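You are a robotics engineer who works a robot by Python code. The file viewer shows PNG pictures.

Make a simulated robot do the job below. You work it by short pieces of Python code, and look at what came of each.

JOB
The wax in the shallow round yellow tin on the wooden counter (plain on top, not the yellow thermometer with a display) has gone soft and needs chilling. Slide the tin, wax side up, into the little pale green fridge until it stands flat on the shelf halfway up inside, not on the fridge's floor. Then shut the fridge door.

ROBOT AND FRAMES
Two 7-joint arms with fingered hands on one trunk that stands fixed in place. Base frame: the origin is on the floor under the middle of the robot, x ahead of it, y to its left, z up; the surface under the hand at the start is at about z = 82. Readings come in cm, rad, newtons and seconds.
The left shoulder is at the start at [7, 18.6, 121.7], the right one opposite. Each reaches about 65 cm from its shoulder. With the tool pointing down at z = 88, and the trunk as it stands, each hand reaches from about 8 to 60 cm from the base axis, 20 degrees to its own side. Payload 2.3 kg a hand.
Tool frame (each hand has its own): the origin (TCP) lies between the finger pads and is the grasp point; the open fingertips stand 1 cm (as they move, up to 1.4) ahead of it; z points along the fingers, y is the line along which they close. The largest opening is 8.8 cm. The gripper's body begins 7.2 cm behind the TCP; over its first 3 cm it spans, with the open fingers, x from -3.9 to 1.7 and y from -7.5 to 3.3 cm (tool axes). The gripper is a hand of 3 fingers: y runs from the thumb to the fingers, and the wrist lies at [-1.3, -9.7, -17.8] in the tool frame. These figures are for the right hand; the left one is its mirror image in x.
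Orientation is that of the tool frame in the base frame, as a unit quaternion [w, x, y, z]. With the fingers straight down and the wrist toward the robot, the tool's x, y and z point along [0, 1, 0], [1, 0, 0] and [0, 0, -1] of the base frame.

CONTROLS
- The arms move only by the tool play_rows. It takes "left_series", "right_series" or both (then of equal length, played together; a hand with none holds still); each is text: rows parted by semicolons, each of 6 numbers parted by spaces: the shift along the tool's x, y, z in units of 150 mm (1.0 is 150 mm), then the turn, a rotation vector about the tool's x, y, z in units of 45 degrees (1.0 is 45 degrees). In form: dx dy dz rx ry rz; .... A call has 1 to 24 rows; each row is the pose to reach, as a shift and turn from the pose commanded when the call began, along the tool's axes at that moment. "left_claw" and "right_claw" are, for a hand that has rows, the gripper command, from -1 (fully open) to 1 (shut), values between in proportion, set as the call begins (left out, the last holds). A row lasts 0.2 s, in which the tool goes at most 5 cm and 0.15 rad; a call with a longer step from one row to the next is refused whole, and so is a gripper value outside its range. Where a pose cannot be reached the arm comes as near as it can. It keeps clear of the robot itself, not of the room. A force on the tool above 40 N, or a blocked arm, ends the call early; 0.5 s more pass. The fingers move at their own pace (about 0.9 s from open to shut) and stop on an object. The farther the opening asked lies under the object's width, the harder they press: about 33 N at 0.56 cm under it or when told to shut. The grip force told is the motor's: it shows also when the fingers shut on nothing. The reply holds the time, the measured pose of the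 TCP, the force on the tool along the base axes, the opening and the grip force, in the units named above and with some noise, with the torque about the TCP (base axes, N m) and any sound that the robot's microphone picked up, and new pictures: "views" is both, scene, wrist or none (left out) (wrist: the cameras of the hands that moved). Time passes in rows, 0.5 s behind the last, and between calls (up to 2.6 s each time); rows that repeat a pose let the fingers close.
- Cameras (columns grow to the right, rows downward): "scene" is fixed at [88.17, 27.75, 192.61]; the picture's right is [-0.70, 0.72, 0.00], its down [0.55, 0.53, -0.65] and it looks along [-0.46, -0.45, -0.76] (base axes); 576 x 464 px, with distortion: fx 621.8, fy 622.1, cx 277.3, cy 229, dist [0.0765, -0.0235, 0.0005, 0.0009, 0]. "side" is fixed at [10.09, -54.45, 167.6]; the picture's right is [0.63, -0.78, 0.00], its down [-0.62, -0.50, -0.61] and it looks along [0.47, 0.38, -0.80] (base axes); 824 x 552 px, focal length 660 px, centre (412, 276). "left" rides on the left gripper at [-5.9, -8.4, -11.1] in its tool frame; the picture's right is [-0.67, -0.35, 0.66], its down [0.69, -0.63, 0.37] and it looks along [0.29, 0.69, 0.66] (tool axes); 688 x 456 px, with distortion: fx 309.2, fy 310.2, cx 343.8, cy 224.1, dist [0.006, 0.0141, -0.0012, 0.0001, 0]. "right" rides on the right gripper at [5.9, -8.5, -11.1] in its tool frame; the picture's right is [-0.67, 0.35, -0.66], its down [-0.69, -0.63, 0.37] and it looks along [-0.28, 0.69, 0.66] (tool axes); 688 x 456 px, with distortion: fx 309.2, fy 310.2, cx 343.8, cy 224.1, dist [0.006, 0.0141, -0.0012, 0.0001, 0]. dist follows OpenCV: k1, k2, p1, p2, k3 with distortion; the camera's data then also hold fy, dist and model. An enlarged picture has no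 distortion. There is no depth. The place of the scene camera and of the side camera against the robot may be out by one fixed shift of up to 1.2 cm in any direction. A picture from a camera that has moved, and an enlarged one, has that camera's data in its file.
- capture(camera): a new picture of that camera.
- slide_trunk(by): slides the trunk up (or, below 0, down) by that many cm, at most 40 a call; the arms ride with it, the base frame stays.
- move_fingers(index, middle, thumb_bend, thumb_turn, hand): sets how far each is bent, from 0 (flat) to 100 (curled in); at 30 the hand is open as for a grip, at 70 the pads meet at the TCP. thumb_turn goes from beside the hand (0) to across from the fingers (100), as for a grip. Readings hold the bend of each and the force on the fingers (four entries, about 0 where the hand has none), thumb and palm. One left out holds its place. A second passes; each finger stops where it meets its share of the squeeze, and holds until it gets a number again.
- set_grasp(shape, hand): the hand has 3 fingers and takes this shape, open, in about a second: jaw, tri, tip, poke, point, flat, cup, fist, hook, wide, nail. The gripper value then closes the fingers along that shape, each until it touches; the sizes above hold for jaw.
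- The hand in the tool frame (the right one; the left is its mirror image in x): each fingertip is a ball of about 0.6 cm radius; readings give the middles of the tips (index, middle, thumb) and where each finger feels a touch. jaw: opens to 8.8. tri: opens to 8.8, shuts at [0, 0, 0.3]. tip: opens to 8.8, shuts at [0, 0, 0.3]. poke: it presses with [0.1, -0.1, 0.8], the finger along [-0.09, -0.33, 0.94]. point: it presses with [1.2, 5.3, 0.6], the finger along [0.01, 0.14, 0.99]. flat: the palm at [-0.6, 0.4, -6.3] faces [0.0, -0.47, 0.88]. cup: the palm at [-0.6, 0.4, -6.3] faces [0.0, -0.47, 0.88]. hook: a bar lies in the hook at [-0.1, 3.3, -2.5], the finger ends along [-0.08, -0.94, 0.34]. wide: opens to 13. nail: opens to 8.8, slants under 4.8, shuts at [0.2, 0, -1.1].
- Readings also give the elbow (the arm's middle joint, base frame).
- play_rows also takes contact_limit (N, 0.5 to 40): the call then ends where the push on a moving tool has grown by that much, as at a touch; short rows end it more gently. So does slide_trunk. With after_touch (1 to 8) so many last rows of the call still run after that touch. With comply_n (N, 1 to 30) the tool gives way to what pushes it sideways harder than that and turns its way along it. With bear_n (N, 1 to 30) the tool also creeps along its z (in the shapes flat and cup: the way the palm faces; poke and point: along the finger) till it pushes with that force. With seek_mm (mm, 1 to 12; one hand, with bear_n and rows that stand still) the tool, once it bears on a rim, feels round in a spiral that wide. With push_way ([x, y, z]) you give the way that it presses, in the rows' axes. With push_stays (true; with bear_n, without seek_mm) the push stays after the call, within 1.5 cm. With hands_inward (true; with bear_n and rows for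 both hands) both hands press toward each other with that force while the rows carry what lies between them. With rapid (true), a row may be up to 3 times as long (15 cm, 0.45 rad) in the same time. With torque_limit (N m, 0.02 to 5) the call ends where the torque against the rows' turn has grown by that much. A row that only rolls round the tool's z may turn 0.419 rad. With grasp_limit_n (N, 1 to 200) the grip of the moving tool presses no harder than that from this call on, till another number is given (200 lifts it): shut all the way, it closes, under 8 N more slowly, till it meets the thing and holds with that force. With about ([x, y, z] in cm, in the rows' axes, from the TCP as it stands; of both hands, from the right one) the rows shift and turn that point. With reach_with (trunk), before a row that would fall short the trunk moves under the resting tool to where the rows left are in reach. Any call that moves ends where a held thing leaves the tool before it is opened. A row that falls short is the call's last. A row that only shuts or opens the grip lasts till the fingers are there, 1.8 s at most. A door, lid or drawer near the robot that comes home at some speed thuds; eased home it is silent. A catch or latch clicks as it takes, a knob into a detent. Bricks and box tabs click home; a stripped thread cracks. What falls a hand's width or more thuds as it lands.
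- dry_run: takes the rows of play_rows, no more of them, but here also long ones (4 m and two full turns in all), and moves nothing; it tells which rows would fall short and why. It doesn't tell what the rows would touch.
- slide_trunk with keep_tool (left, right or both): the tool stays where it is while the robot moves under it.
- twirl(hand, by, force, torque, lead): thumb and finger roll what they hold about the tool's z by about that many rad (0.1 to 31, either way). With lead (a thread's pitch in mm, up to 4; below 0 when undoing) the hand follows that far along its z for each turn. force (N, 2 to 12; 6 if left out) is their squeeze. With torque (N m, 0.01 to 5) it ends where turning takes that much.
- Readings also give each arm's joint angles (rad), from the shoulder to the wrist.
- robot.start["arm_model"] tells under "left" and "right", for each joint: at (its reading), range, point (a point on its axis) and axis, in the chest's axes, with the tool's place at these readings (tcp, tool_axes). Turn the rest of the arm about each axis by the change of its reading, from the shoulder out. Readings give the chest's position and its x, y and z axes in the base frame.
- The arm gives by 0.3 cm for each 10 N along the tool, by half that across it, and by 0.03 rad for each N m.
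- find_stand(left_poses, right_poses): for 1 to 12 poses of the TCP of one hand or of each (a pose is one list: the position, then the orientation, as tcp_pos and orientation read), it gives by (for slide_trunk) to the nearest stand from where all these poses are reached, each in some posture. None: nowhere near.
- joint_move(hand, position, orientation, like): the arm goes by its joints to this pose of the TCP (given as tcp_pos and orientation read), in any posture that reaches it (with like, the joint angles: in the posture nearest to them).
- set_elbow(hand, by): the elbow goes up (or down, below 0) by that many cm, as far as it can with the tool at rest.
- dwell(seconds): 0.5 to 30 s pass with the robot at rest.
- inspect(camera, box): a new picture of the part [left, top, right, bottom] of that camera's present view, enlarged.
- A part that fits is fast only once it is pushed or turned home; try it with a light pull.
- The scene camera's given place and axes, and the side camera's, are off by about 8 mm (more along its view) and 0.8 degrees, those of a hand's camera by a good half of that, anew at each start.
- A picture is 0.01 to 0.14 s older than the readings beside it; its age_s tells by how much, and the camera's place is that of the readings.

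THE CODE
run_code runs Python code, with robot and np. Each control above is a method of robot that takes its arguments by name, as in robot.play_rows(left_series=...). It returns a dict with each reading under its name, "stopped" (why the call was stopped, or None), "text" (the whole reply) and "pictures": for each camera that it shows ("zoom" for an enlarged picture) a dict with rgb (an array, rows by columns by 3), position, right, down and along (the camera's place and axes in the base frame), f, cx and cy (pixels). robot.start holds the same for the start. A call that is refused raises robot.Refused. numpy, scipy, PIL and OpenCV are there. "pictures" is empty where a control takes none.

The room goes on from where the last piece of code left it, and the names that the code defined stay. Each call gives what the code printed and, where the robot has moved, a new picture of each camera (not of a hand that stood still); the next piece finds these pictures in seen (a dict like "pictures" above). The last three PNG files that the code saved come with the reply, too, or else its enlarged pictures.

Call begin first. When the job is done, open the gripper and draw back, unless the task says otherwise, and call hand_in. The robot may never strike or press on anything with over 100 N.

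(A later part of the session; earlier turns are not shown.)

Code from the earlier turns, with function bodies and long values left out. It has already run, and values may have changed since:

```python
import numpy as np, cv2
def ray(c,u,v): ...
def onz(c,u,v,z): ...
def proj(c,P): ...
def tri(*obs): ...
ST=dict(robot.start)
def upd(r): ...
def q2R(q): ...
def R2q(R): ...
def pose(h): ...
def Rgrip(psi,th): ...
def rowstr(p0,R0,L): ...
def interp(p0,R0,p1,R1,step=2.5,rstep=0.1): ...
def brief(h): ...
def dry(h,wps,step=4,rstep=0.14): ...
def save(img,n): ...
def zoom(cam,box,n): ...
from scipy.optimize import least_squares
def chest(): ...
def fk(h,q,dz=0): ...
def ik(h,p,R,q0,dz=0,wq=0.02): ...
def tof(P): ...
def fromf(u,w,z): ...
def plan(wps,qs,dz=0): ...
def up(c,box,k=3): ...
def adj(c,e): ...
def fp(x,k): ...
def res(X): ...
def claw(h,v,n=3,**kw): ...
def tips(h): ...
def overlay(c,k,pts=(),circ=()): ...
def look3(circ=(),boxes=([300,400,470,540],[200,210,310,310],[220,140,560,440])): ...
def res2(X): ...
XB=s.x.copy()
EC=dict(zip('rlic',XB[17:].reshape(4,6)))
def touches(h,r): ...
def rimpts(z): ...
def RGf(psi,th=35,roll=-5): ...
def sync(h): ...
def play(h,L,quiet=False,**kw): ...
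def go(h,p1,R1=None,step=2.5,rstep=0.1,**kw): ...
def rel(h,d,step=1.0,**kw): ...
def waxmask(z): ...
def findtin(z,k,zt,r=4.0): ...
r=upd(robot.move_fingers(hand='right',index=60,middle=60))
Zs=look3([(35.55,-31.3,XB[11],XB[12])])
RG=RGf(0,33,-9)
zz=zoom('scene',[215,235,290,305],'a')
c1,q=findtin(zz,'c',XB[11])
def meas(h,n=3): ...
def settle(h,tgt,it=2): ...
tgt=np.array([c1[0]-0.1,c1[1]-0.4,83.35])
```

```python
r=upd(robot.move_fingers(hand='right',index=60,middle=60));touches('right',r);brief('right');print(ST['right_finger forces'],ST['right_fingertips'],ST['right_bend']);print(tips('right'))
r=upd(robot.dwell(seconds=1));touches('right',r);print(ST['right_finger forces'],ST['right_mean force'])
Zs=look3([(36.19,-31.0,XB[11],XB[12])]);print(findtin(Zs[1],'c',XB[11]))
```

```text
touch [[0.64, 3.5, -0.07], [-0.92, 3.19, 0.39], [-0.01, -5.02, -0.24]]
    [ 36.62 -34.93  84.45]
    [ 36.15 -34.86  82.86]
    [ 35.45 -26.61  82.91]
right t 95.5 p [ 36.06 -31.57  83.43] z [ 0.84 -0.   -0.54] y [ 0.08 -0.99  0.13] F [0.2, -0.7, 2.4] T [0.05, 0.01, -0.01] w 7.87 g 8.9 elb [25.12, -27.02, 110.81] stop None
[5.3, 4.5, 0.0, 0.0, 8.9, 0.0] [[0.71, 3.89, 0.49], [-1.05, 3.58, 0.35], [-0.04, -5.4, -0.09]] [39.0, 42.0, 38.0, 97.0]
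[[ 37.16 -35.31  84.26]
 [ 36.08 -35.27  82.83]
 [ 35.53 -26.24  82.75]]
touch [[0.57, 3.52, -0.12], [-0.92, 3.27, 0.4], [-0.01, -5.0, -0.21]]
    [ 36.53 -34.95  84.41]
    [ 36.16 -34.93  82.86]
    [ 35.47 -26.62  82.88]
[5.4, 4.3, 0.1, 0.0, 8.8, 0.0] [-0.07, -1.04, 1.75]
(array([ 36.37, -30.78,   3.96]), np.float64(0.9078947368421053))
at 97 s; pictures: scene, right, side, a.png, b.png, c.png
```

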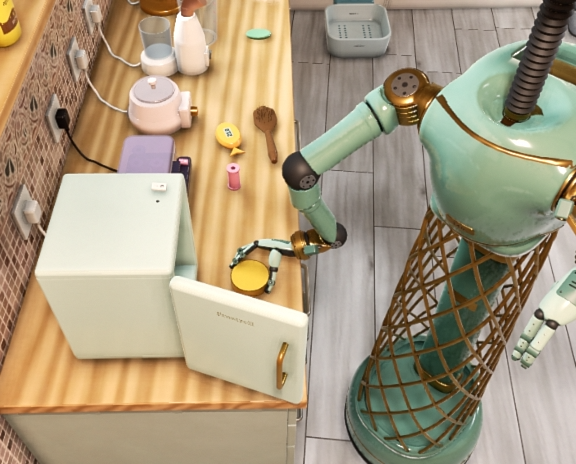

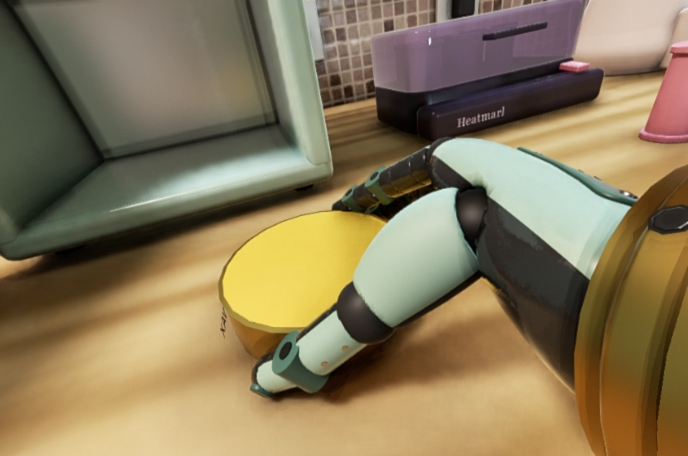

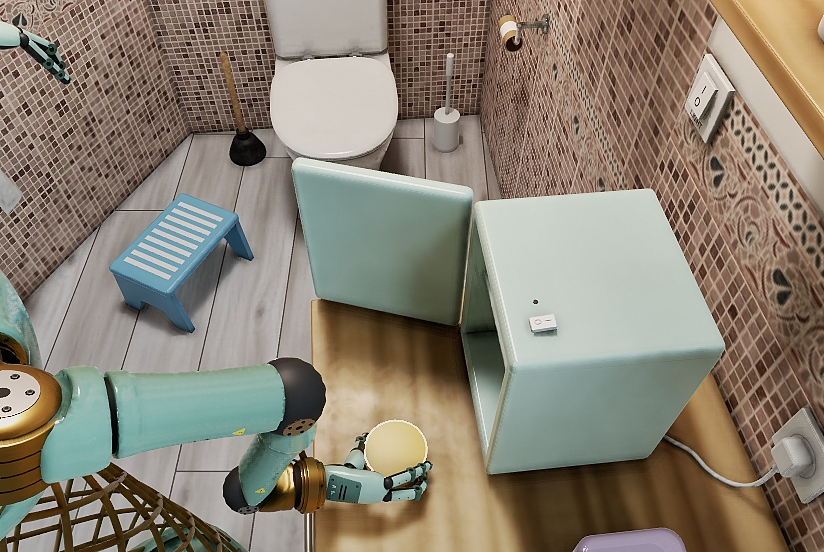

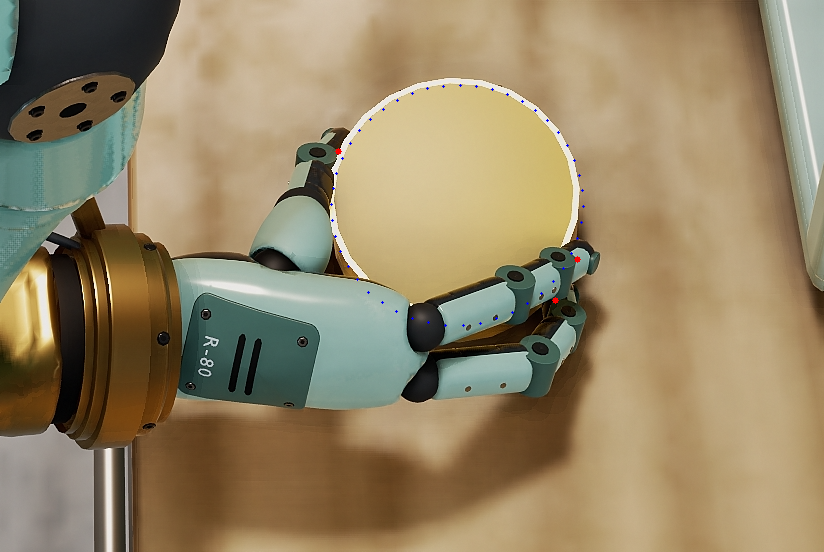

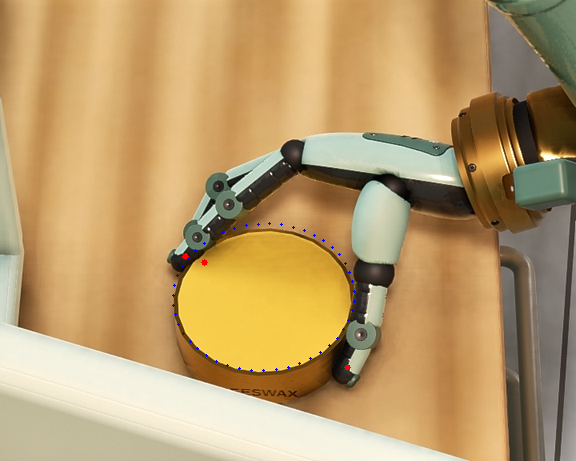

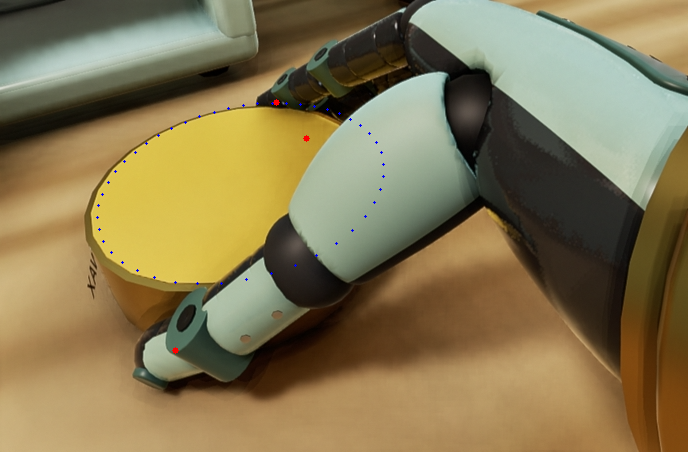

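```python
PG=meas('right',2);RGm=pose('right')[1];TG=np.array([36.37,-30.78,XB[11]])
def fittin(Zl,c0,n0=(0,0)):
    data=[]
    for z,k in Zl:
        c=adj(z,EC[k]);rs=[ray(c,u,v) for u,v in waxmask(z)];data.append((c['position'],np.array([d for o,d in rs])))
    def f(x):
        n=np.array([x[3],x[4],1.]);o=[]
        for O,D in data:
            P=O+D*(((x[:3]-O)@n)/(D@n))[:,None];o+=list(np.linalg.norm(P-x[:3],axis=1)-3.99)
        return np.array(o)
    s=least_squares(f,np.r_[c0,n0],loss='cauchy',f_scale=0.05);return s.x[:3],np.degrees(s.x[3:]),np.mean(abs(s.fun)<0.08)
print('before',fittin([(Zs[1],'c'),(Zs[2],'r')],TG))
for i in range(3):
    r=rel('right',(0,0,0.45),step=0.15,quiet=True);touches('right',r);print(ST['right_finger forces'],ST['right_ft_force'],ST['right_bend'])
    if ST['right_finger forces'][0]<2.5: break
r=upd(robot.dwell(seconds=1.5));touches('right',r);print(ST['right_finger forces'],ST['right_mean force'])
p=pose('right')[0];c=TG+p-PG
Zs=look3([(*c,XB[12])]);print('expect',c,fittin([(Zs[1],'c'),(Zs[2],'r')],c))
```

```text
before (array([ 36.38, -30.75,  84.4 ]), array([-0.8 ,  0.08]), np.float64(0.7142857142857143))
touch [[0.63, 3.56, -0.15], [-0.95, 3.31, 0.4], [-0.1, -5.07, -0.18]]
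    [ 36.67 -34.98  84.56]
    [ 36.27 -34.98  82.92]
    [ 35.55 -26.56  82.86]
[5.4, 4.5, 0.1, 0.1, 9.9, 0.0] [-0.1, 0.4, -2.2] [38.0, 42.0, 38.0, 98.0]
touch [[0.66, 3.51, -0.16], [-0.9, 3.3, 0.36], [-0.09, -4.98, -0.21]]
    [ 36.6  -35.01  85.28]
    [ 36.19 -35.04  83.67]
    [ 35.47 -26.73  83.59]
[5.4, 4.5, 0.0, 0.1, 9.9, 0.1] [-0.4, -0.2, -1.7] [38.0, 42.0, 38.0, 98.0]
touch [[0.68, 3.5, -0.01], [-0.95, 3.28, 0.43], [-0.14, -5.04, -0.15]]
    [ 36.73 -34.93  85.63]
    [ 36.21 -34.96  84.01]
    [ 35.48 -26.61  83.93]
[5.3, 4.4, 0.1, 0.1, 10.0, 0.0] [1.0, 0.1, -1.6] [38.0, 42.0, 38.0, 98.0]
touch [[0.63, 3.53, -0.09], [-0.9, 3.33, 0.34], [-0.08, -4.97, -0.19]]
    [ 36.64 -34.96  85.63]
    [ 36.17 -35.    84.1 ]
    [ 35.48 -26.67  84.  ]
[5.3, 4.4, 0.0, 0.1, 9.8, 0.0] [0.04, 0.1, -1.55]
expect [ 36.41 -30.79  85.55] (array([ 36.41, -30.68,  85.62]), array([0.12, 0.27]), np.float64(0.6033519553072626))
at 102 s; pictures: scene, right, side, a.png, b.png, c.png
```

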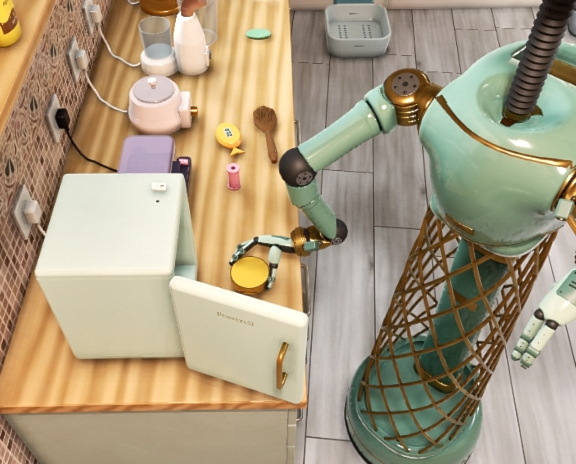

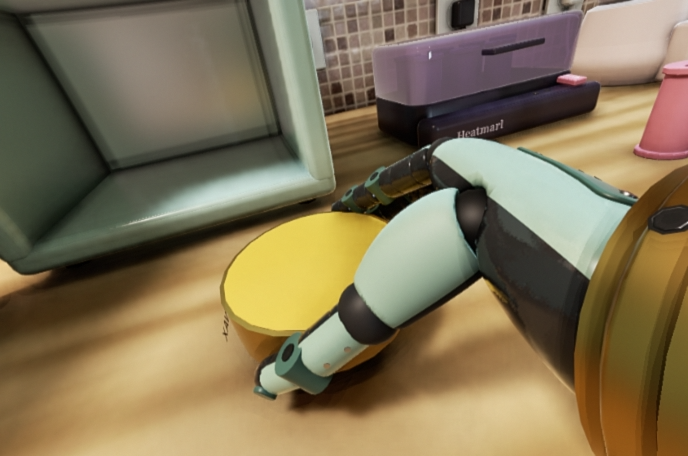

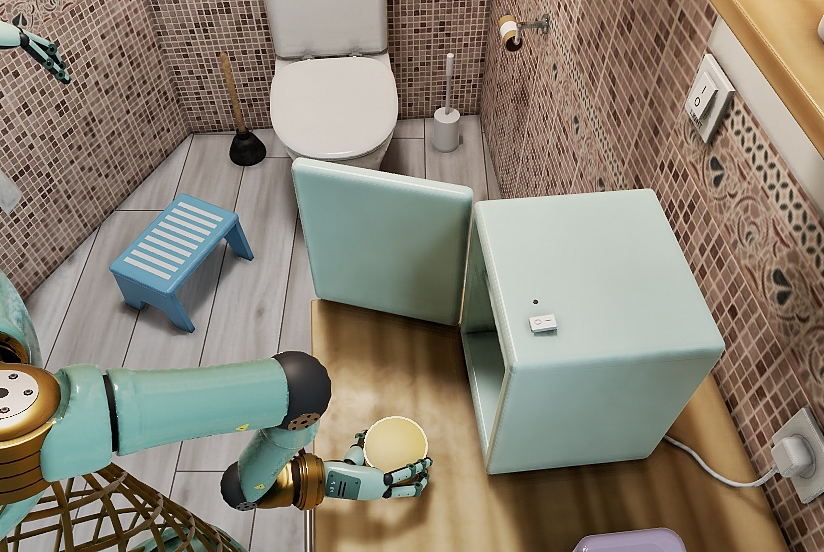

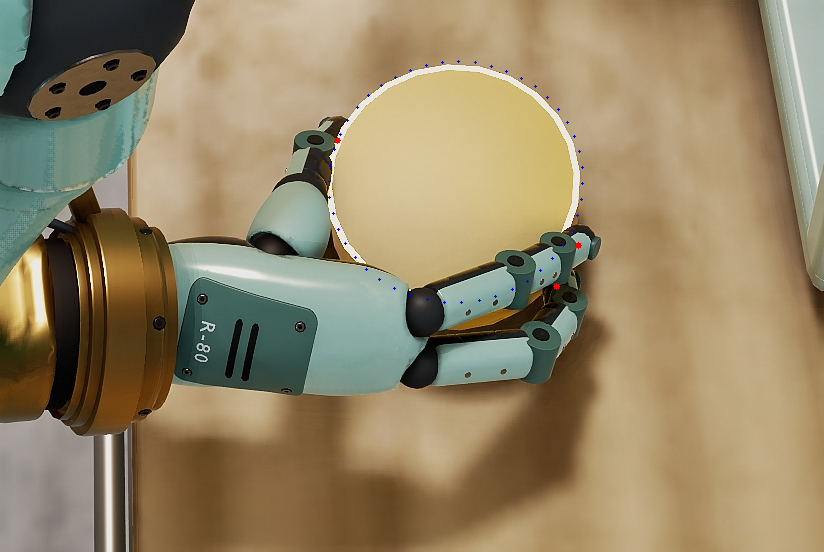

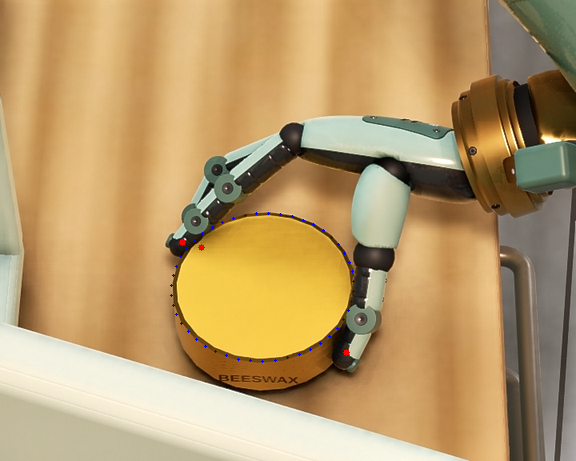

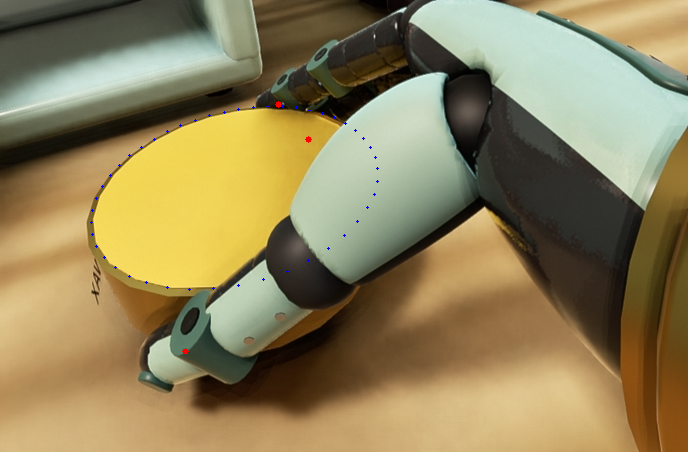

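```python
r=upd(robot.dwell(seconds=8));touches('right',r);print(ST['right_finger forces'],ST['right_mean force'])
Zs=look3([(*c,XB[12])]);print('expect',c,fittin([(Zs[1],'c'),(Zs[2],'r')],c))
p,R=pose('right');TT=R.T@(np.array([36.41,-30.70,85.6])-p);print('tin top centre in tool',TT)
ZS=XB[6]+(83.43-82.07);print('tcp z on shelf',ZS)
R1=RGf(0,33,-9);R2=RGf(-12,33,-9)
WP=[(np.array([37,-30.5,92]),R1),(fromf(-9,1,ZS+1.2),R1),(fromf(-4,1,ZS+1.0),R2),(fromf(7,1,ZS+0.8),R2)]
dry('right',WP,step=2.5)
for pt in ([5.9,-8.5,-11.1],[2.2,-3.5,-9.7],[2.2,-5.5,-12.3],[-1.3,-9.7,-17.8],[-1.5,3.3,-6.5],[-4.8,-3.5,-9.7],TT):
    print(pt,tof(fromf(7,1,ZS+0.8)+R2@np.array(pt)))
```

```text
touch [[0.58, 3.57, -0.08], [-0.93, 3.32, 0.4], [-0.1, -4.99, -0.14]]
    [ 36.62 -35.01  85.59]
    [ 36.2  -34.99  84.04]
    [ 35.51 -26.65  83.95]
[5.2, 4.4, 0.0, 0.0, 9.7, 0.0] [0.1, 0.03, -1.32]
expect [ 36.41 -30.79  85.55] (array([ 36.41, -30.69,  85.6 ]), array([0.15, 0.25]), np.float64(0.6271186440677966))
tin top centre in tool [ 1.14 -0.7  -0.27]
tcp z on shelf 100.6776902315069
18 every row is in reach
right fingertips at the last pose, as now bent (base frame): [[55.6, -42.1, 102.3], [54.5, -41.8, 101.0], [55.7, -32.8, 100.8]]
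[5.9, -8.5, -11.1] [ -3.87   4.97 111.3 ]
[2.2, -3.5, -9.7] [ -1.14   0.16 108.12]
[2.2, -5.5, -12.3] [ -4.19   0.5  109.28]
[-1.3, -9.7, -17.8] [-11.89  -0.29 108.82]
[-1.5, 3.3, -6.5] [  3.95  -5.22 104.21]
[-4.8, -3.5, -9.7] [ -3.67  -2.84 102.33]
[ 1.14 -0.7  -0.27] [  6.79   1.91 102.47]
at 110 s; pictures: scene, side, a.png, b.png, c.png
```

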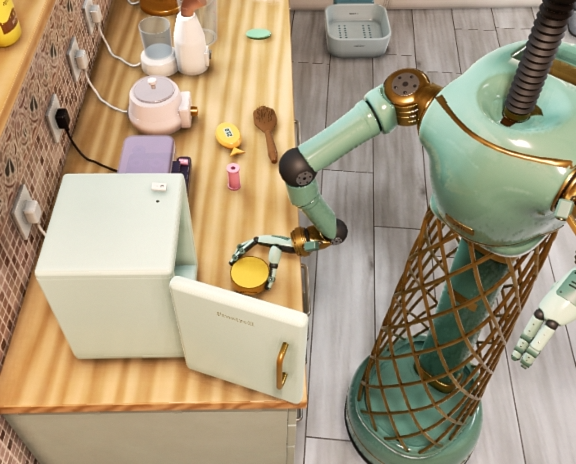

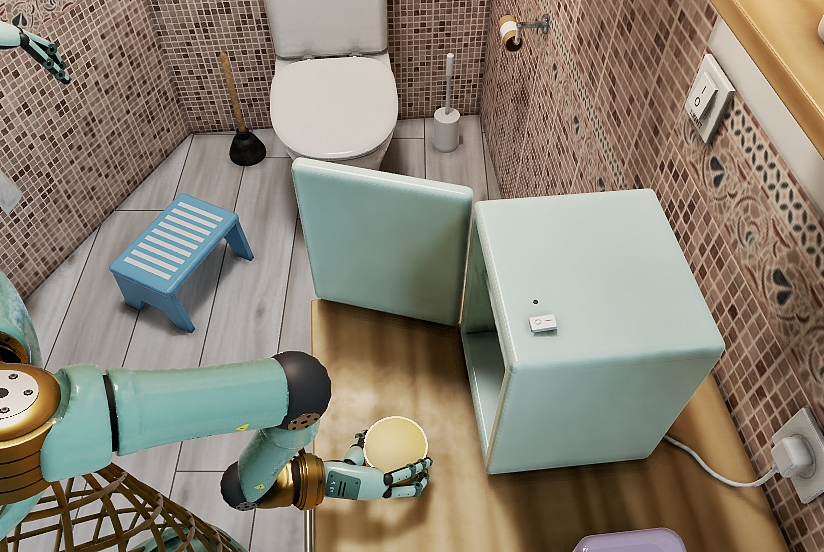

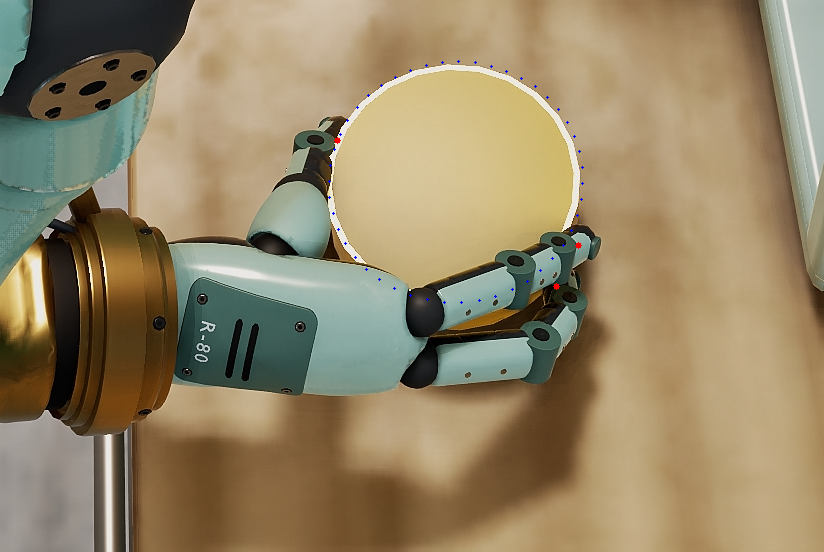

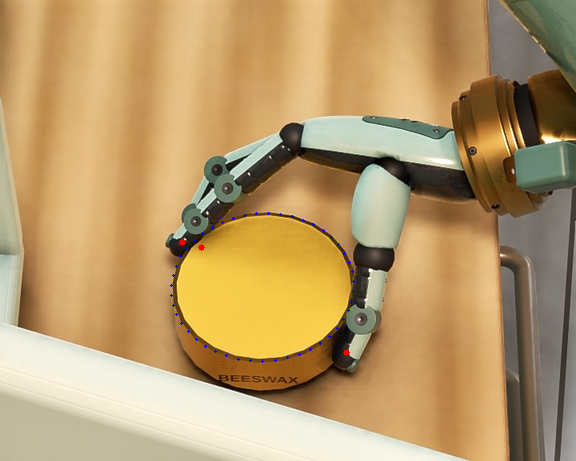

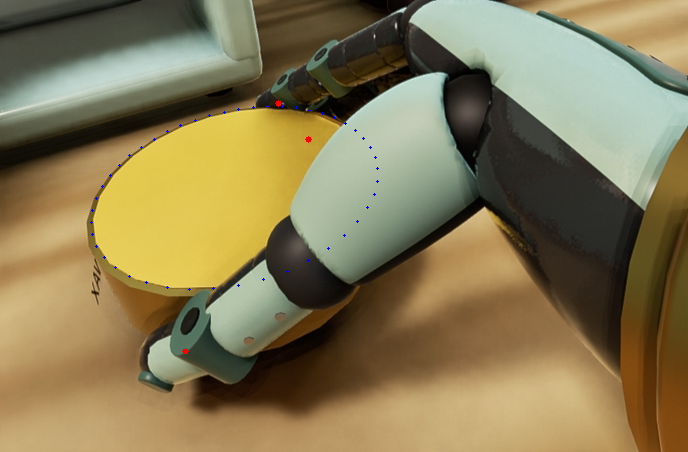

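```python
def chk():
    print('  ff',ST['right_finger forces'],'F',ST['right_ft_force'],'fridge coords',tof(pose('right')[0]),'q',ST['right_joint angles'])
r=go('right',WP[0][0],R1,step=0.7);chk()
if not r['stopped'] and ST['right_finger forces'][0]>3:
    r=go('right',WP[1][0],R1,step=0.8);chk()
p,R=pose('right');c=p+R@TT
Zs=look3([(*c,XB[12])],boxes=([280,250,540,450],[170,170,330,300],[100,100,480,400]));print(c,fittin([(Zs[1],'c'),(Zs[2],'r')],c))
```

```text
right t 112.7 p [ 36.93 -30.41  92.02] z [ 0.84 -0.   -0.54] y [ 0.08 -0.99  0.13] F [-0.1, 0.8, -2.0] T [0.03, -0.01, -0.01] w 7.86 g 9.8 elb [27.21, -28.87, 117.89] stop None
  ff [5.3, 4.6, 0.0, 0.0, 9.8, 0.1] F [-0.1, 0.8, -2.0] fridge coords [-11.35  -6.63  92.02] q [1.494, 0.48, 0.211, 2.096, 0.251, 1.827, 1.063]
right t 116.8 p [ 43.89 -26.78 101.8 ] z [ 0.84  0.   -0.54] y [ 0.08 -0.99  0.13] F [0.4, -0.1, -1.4] T [0.0, 0.0, -0.01] w 7.86 g 9.4 elb [26.96, -28.1, 127.58] stop None
  ff [5.2, 4.5, 0.0, 0.0, 9.7, 0.1] F [0.4, -0.1, -1.4] fridge coords [ -9.07   0.88 101.8 ] q [1.96, 0.454, 0.351, 2.224, 0.511, 1.656, 0.768]
[ 44.21 -25.91 102.8 ] (array([ 44.16, -25.88, 102.83]), array([ 1.08, -0.41]), np.float64(0.5523255813953488))
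at 117 s; pictures: scene, right, side, a.png, b.png, c.png
```

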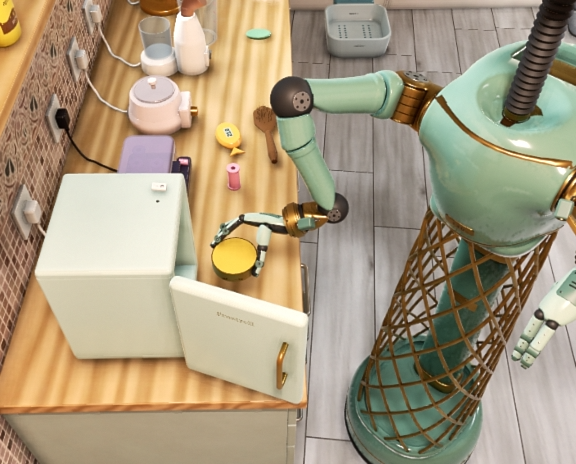

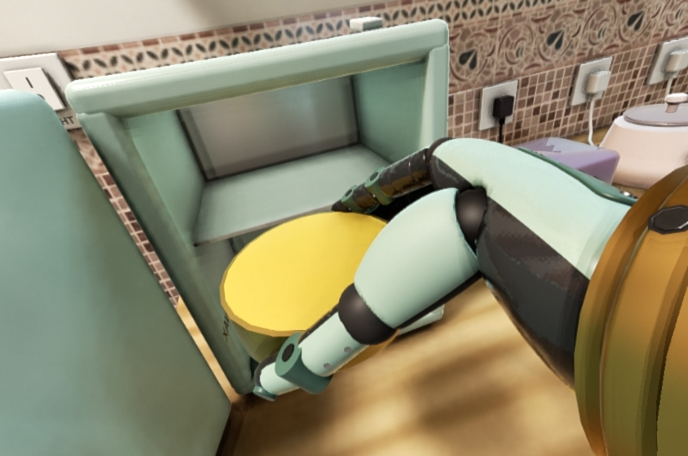

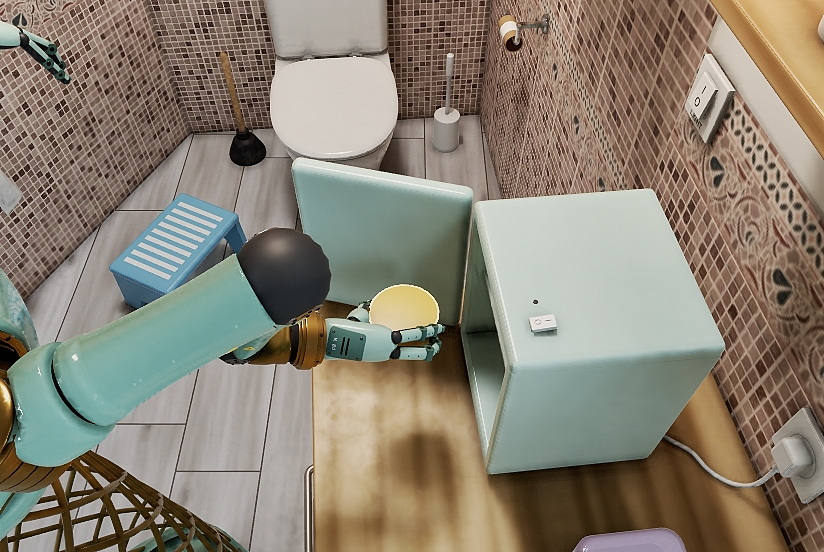

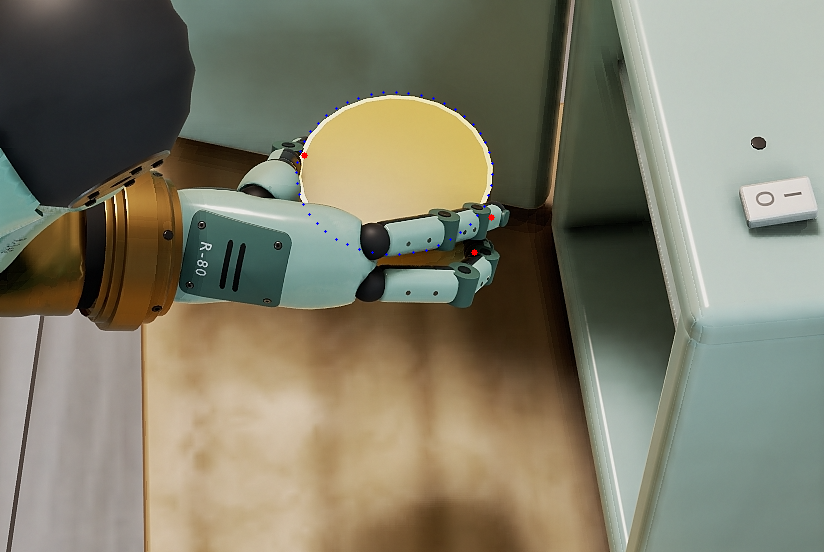

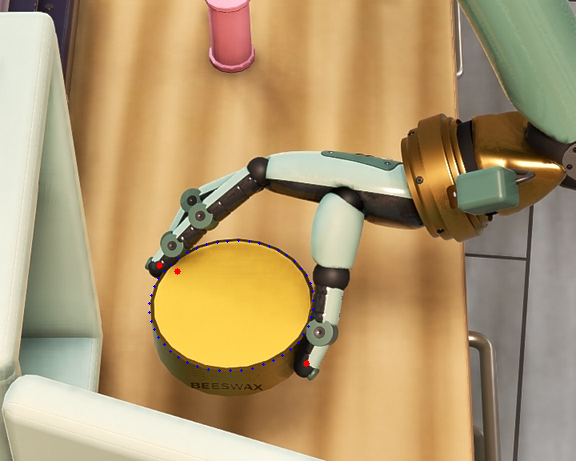

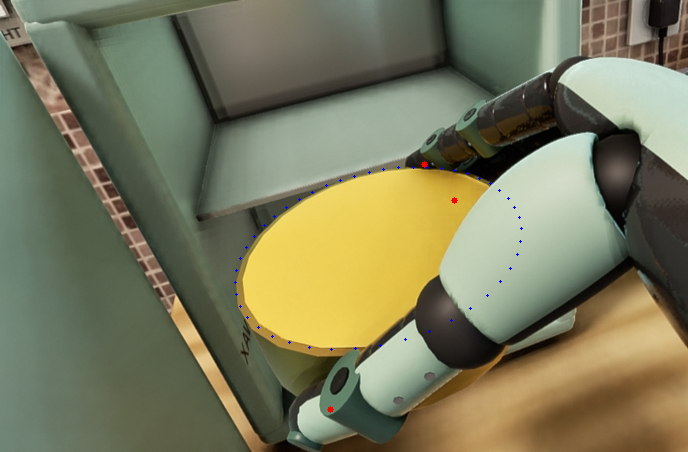

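```python
def fov(z,k,n,extra=()):
    im=z['rgb'].copy();c=adj(z,EC[k]);x=XB
    for a,b in (('sFL','sFR'),('sFL','sBL'),('sBL','sBR'),('sFR','sBR'),('cFL','cFR'),('cFL','fFL'),('cFR','fFR')):
        P=np.linspace(fp(x,a),fp(x,b),25);P=P[(P-c['position'])@c['along']>2]
        for p in (proj(c,P) if len(P) else []):
            if abs(p).max()<3000: cv2.circle(im,tuple(int(round(t)) for t in p),1,(255,0,0),-1)
    save(im,n)
fov(robot.inspect(camera='right',box=[40,0,480,292])['pictures']['zoom'],'r','a')
r=go('right',fromf(-4,1,ZS+1.2),R2,step=0.6,rstep=0.03,contact_limit=4);chk()
if not r['stopped']: r=go('right',fromf(1,1,ZS+1.1),R2,step=0.4,contact_limit=3);chk()
fov(robot.inspect(camera='right',box=[0,0,560,370])['pictures']['zoom'],'r','b')
zoom('side',[330,230,570,420],'c')
```

```text
right t 119.1 p [ 47.34 -30.46 101.72] z [ 0.82 -0.17 -0.54] y [-0.12 -0.98  0.13] F [-0.1, -0.1, -0.8] T [0.0, 0.03, -0.01] w 7.86 g 9.4 elb [27.48, -27.82, 127.16] stop None
  ff [5.2, 4.4, 0.0, 0.0, 9.5, 0.0] F [-0.1, -0.1, -0.8] fridge coords [ -4.03   0.77 101.72] q [1.939, 0.459, 0.415, 1.953, 0.703, 1.546, 0.653]
right t 122.6 p [ 50.96 -33.78 101.83] z [ 0.82 -0.17 -0.54] y [-0.12 -0.98  0.13] F [-0.9, -0.4, -2.2] T [-0.01, 0.01, -0.02] w 7.86 g 9.2 elb [26.68, -28.78, 127.23] stop None
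  ff [5.2, 4.4, 0.0, 0.1, 9.6, 0.0] F [-0.9, -0.4, -2.2] fridge coords [  0.88   1.03 101.83] q [1.929, 0.501, 0.375, 1.745, 0.661, 1.358, 0.541]
at 123 s; pictures: scene, right, side, a.png, b.png, c.png
```

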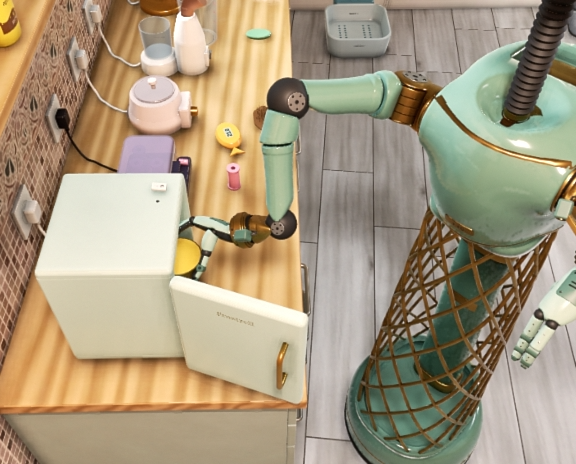

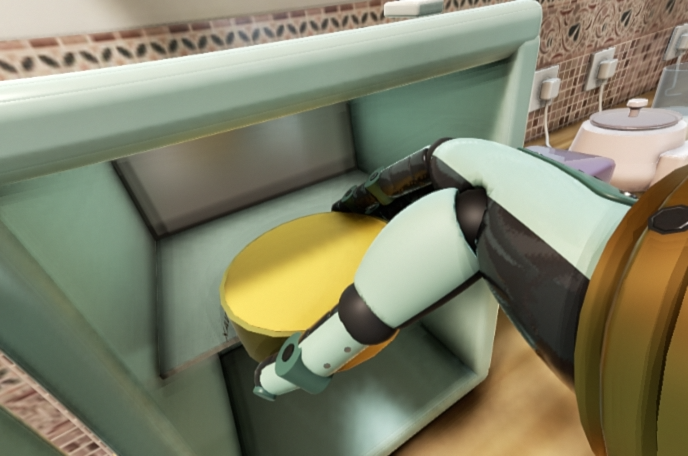

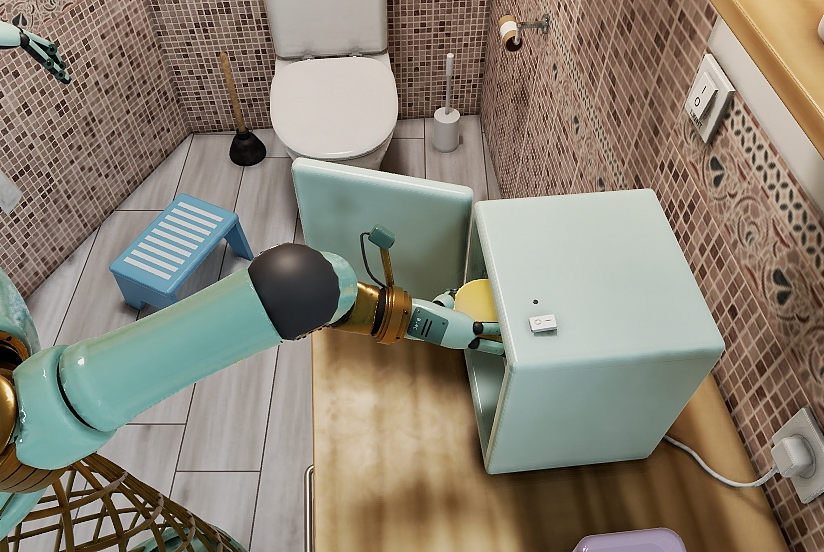

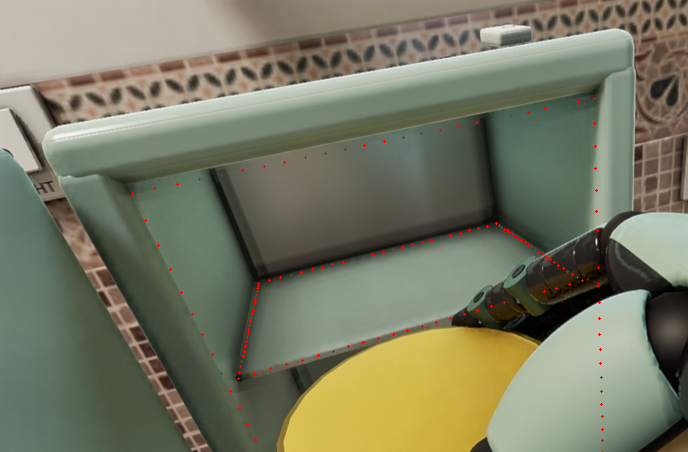

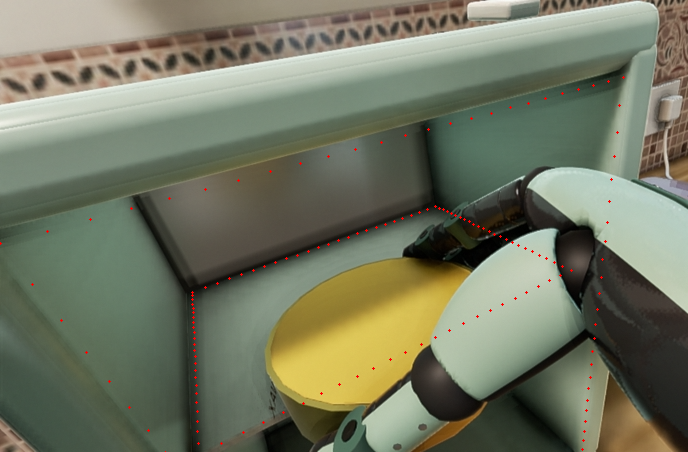

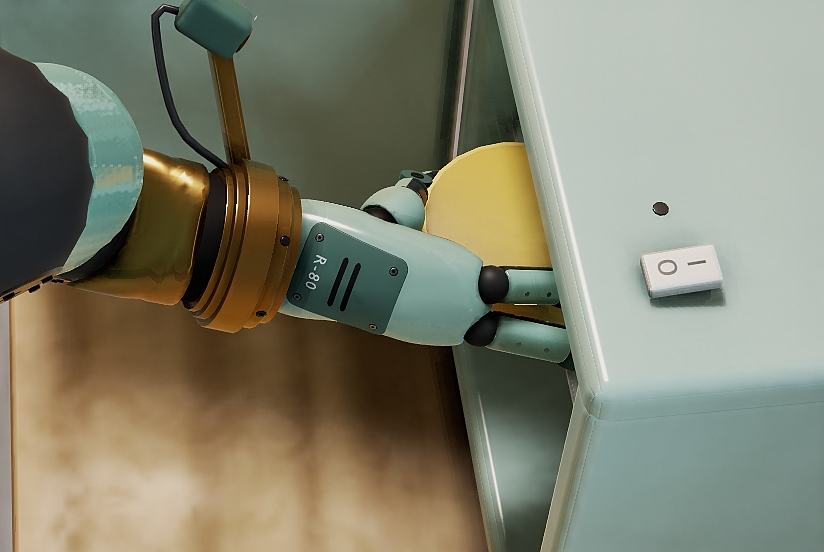

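```python
r=go('right',fromf(4,1,ZS+0.75),R2,step=0.4,contact_limit=3);chk()
if not r['stopped']: r=go('right',fromf(6.6,1,ZS+0.65),R2,step=0.3,contact_limit=3);chk()
zoom('side',[380,210,560,380],'a');zoom('scene',[140,180,290,300],'b')
```

```text
right t 124.6 p [ 52.85 -36.2  101.32] z [ 0.82 -0.17 -0.54] y [-0.12 -0.98  0.13] F [-0.7, -0.2, -1.4] T [0.01, -0.04, 0.01] w 7.86 g 9.8 elb [26.9, -29.41, 125.93] stop None
  ff [5.2, 4.3, 0.1, 0.1, 9.6, 0.0] F [-0.7, -0.2, -1.4] fridge coords [  3.93   0.68 101.32] q [1.888, 0.518, 0.361, 1.59, 0.646, 1.239, 0.485]
right t 126.8 p [ 54.93 -38.01 101.32] z [ 0.82 -0.17 -0.54] y [-0.12 -0.98  0.13] F [1.0, -1.0, -1.4] T [-0.03, 0.02, 0.02] w 7.86 g 9.8 elb [26.98, -28.89, 124.93] stop None
  ff [5.2, 4.4, 0.0, 0.0, 9.7, 0.1] F [1.0, -1.0, -1.4] fridge coords [  6.68   0.9  101.32] q [1.845, 0.52, 0.363, 1.433, 0.656, 1.127, 0.422]
at 127 s; pictures: scene, right, side, a.png, b.png
```

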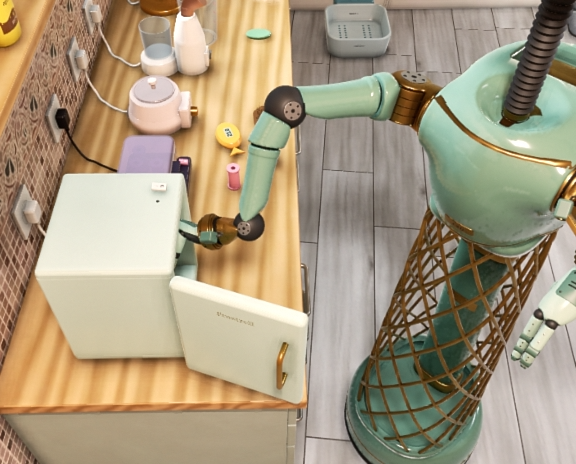

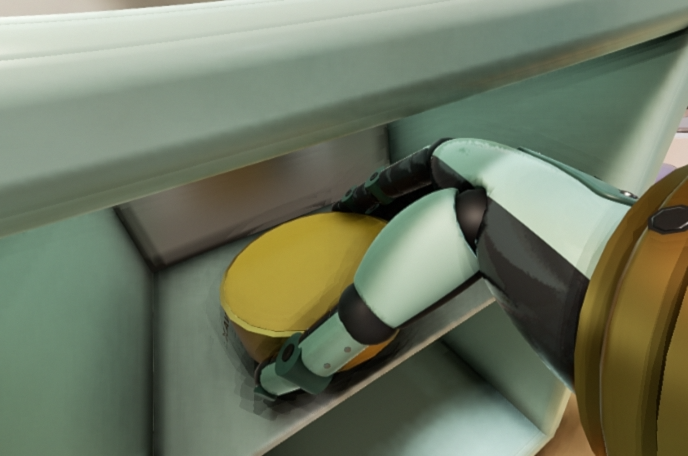

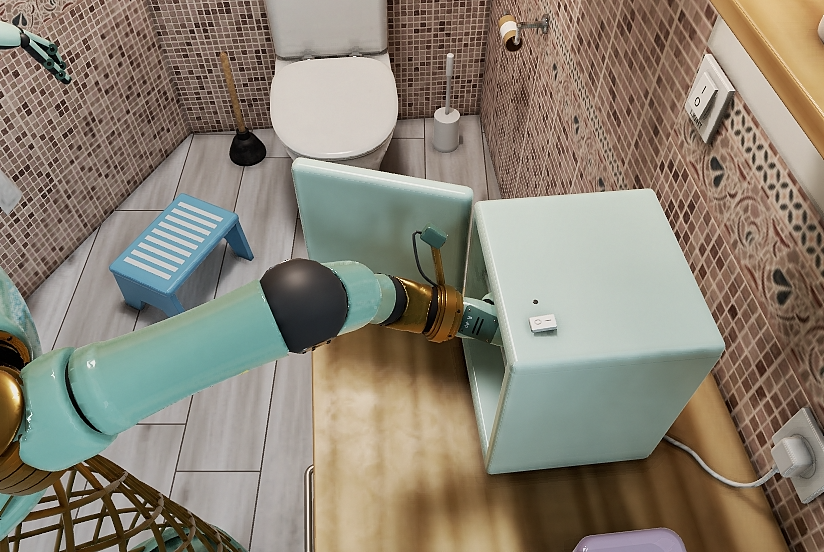

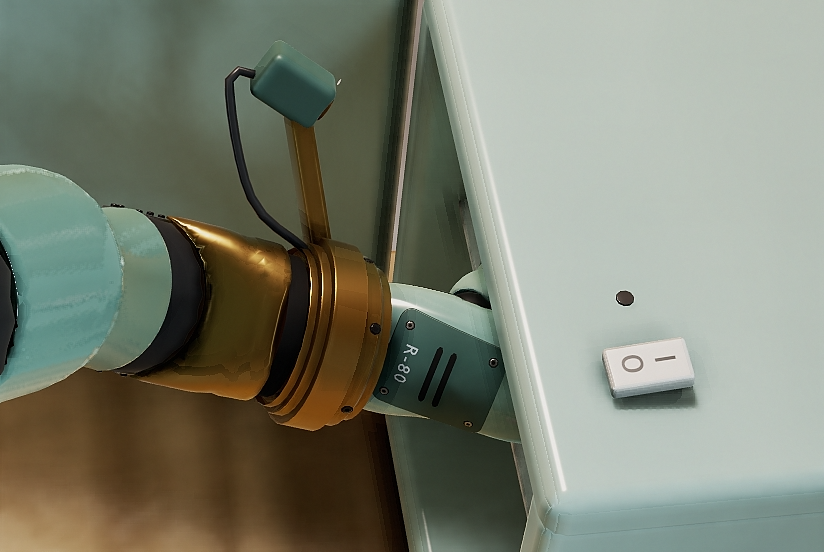

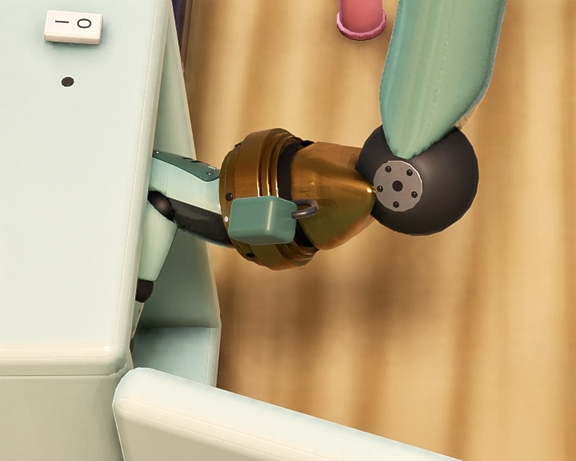

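```python
r=go('right',fromf(8.1,1,ZS+0.55),R2,step=0.25,contact_limit=3);chk()
r=upd(robot.dwell(seconds=1));print(ST['right_mean force'])
for i in range(9):
    r=rel('right',(0,0,-0.15),step=0.08,contact_limit=3,quiet=True)
    r=upd(robot.dwell(seconds=0.8));print(ST['right_tcp_pos'],ST['right_mean force'],ST['right_wrist_torque'],ST['right_finger forces'])
    if ST['right_mean force'][2]>0.2: break
touches('right',r);chk()
zoom('right',[140,150,480,440],'a');zoom('side',[380,210,560,380],'b')
```

```text
right t 128.5 p [ 55.77 -39.05 101.28] z [ 0.82 -0.17 -0.54] y [-0.12 -0.98  0.13] F [0.6, 0.3, -0.7] T [-0.02, 0.05, 0.0] w 7.86 g 9.6 elb [27.35, -29.14, 124.55] stop None
  ff [5.2, 4.4, 0.0, 0.1, 9.6, 0.0] F [0.6, 0.3, -0.7] fridge coords [  8.01   0.78 101.28] q [1.82, 0.52, 0.365, 1.344, 0.665, 1.065, 0.386]
[0.24, -0.18, -1.34]
[55.91, -39.14, 101.2] [0.27, 0.1, -1.65] [0.0, 0.04, -0.01] [5.1, 4.4, 0.0, 0.0, 9.6, 0.0]
[55.85, -38.99, 100.83] [-0.03, -0.39, -1.46] [0.03, -0.02, -0.01] [5.2, 4.3, 0.0, 0.0, 9.5, 0.1]
[55.79, -38.89, 100.92] [0.13, -0.06, -0.44] [0.02, -0.04, 0.02] [5.4, 4.1, 0.0, 0.0, 9.3, 0.0]
[55.94, -38.98, 100.77] [-0.07, -0.57, 1.96] [0.07, -0.04, -0.02] [5.5, 3.8, 0.0, 0.0, 8.7, 0.1]
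touch [[0.66, 3.52, -0.07], [-0.93, 3.2, 0.39], [0.01, -4.95, -0.24]]
    [ 55.83 -42.41 101.79]
    [ 55.37 -42.23 100.18]
    [ 56.33 -34.06 100.29]
  ff [5.5, 3.8, 0.0, 0.0, 8.7, 0.1] F [-0.3, -0.1, 1.8] fridge coords [  8.08   0.95 100.77] q [1.794, 0.511, 0.368, 1.318, 0.665, 1.058, 0.394]
at 135 s; pictures: scene, right, side, a.png, b.png
```

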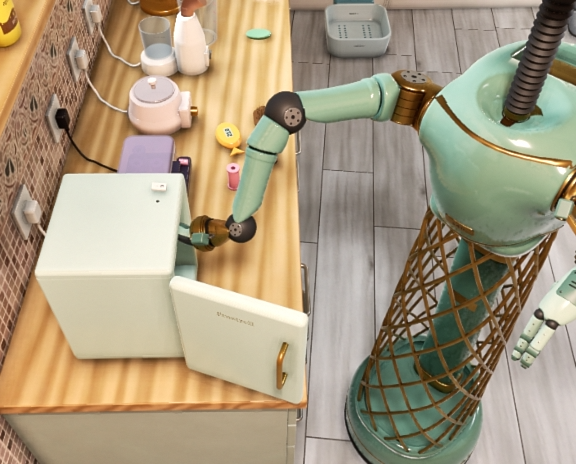

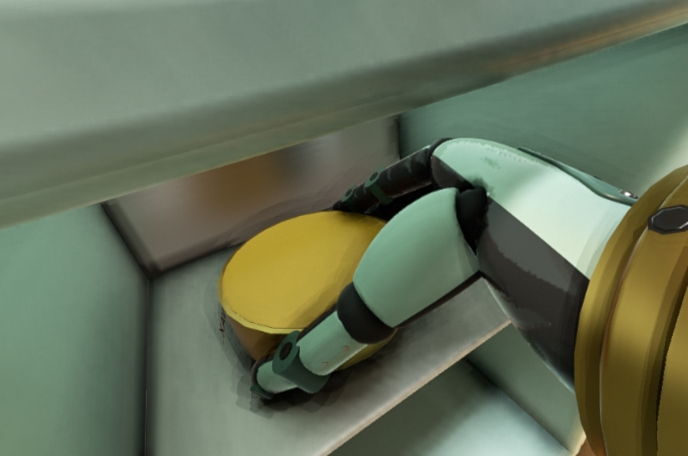

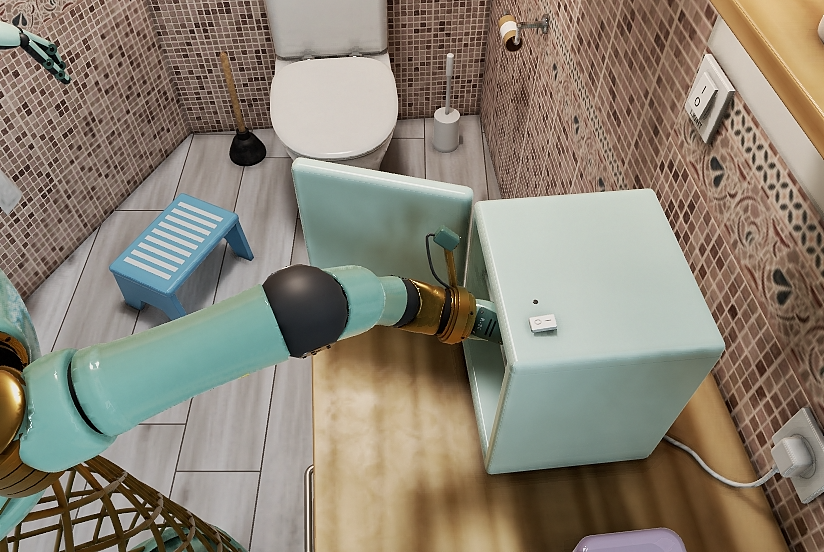

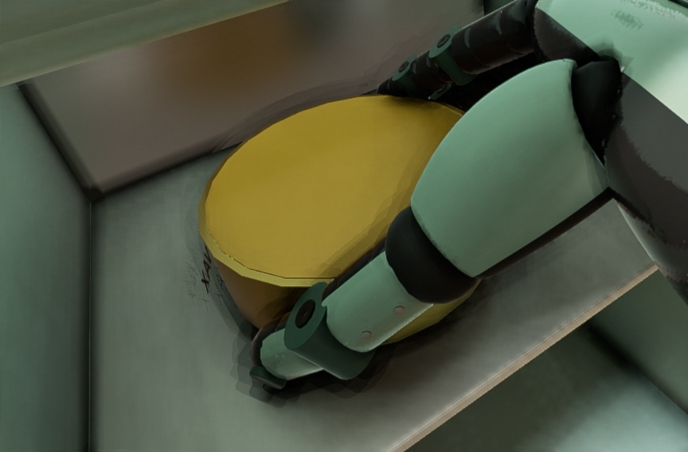

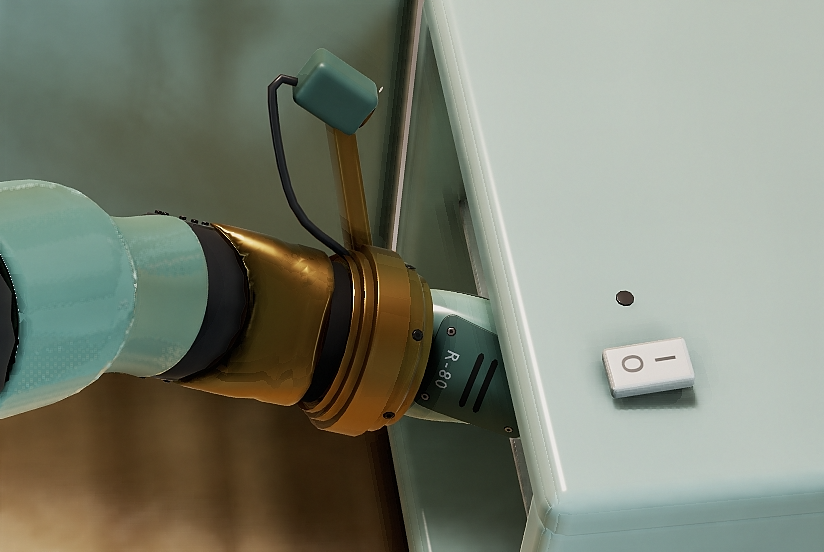

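```python
p,R=pose('right');TF=p+R@TT;print('tin at',tof(TF))
r=upd(robot.move_fingers(hand='right',index=30,middle=30,thumb_bend=24));print(ST['right_finger forces'],ST['right_fingertips'],ST['right_ft_force'])
sync('right')
r=rel('right',(0,0,0.35),step=0.2,contact_limit=4)
r=upd(robot.move_fingers(hand='right',index=18,middle=18));print(ST['right_finger forces'],ST['right_fingertips'],ST['right_ft_force'])
print(tof(tips('right')))
zoom('right',[140,100,520,440],'a')
```

```text
tin at [  7.86   1.85 101.77]
[3.8, 0.1, 0.1, 0.1, 3.1, 0.0] [[0.76, 3.9, 0.49], [-1.0, 5.0, 0.33], [-0.23, -6.04, -0.32]] [-0.5, -0.5, 2.5]
right t 137.2 p [ 55.82 -39.03 100.93] z [ 0.82 -0.17 -0.54] y [-0.12 -0.98  0.13] F [0.1, 0.5, 0.2] T [-0.07, -0.02, -0.03] w 8.33 g 3.0 elb [27.31, -29.22, 124.35] stop None
[0.0, 0.0, 0.0, 0.1, 0.0, 0.0] [[0.7, 6.01, -0.32], [-0.91, 6.75, -0.04], [-0.3, -5.94, -0.22]] [0.7, 0.1, 0.9]
[[ 11.71  -3.57 102.57]
 [ 11.79  -4.69 101.17]
 [  4.01   5.3  100.15]]
at 138 s; pictures: scene, right, side, a.png
```

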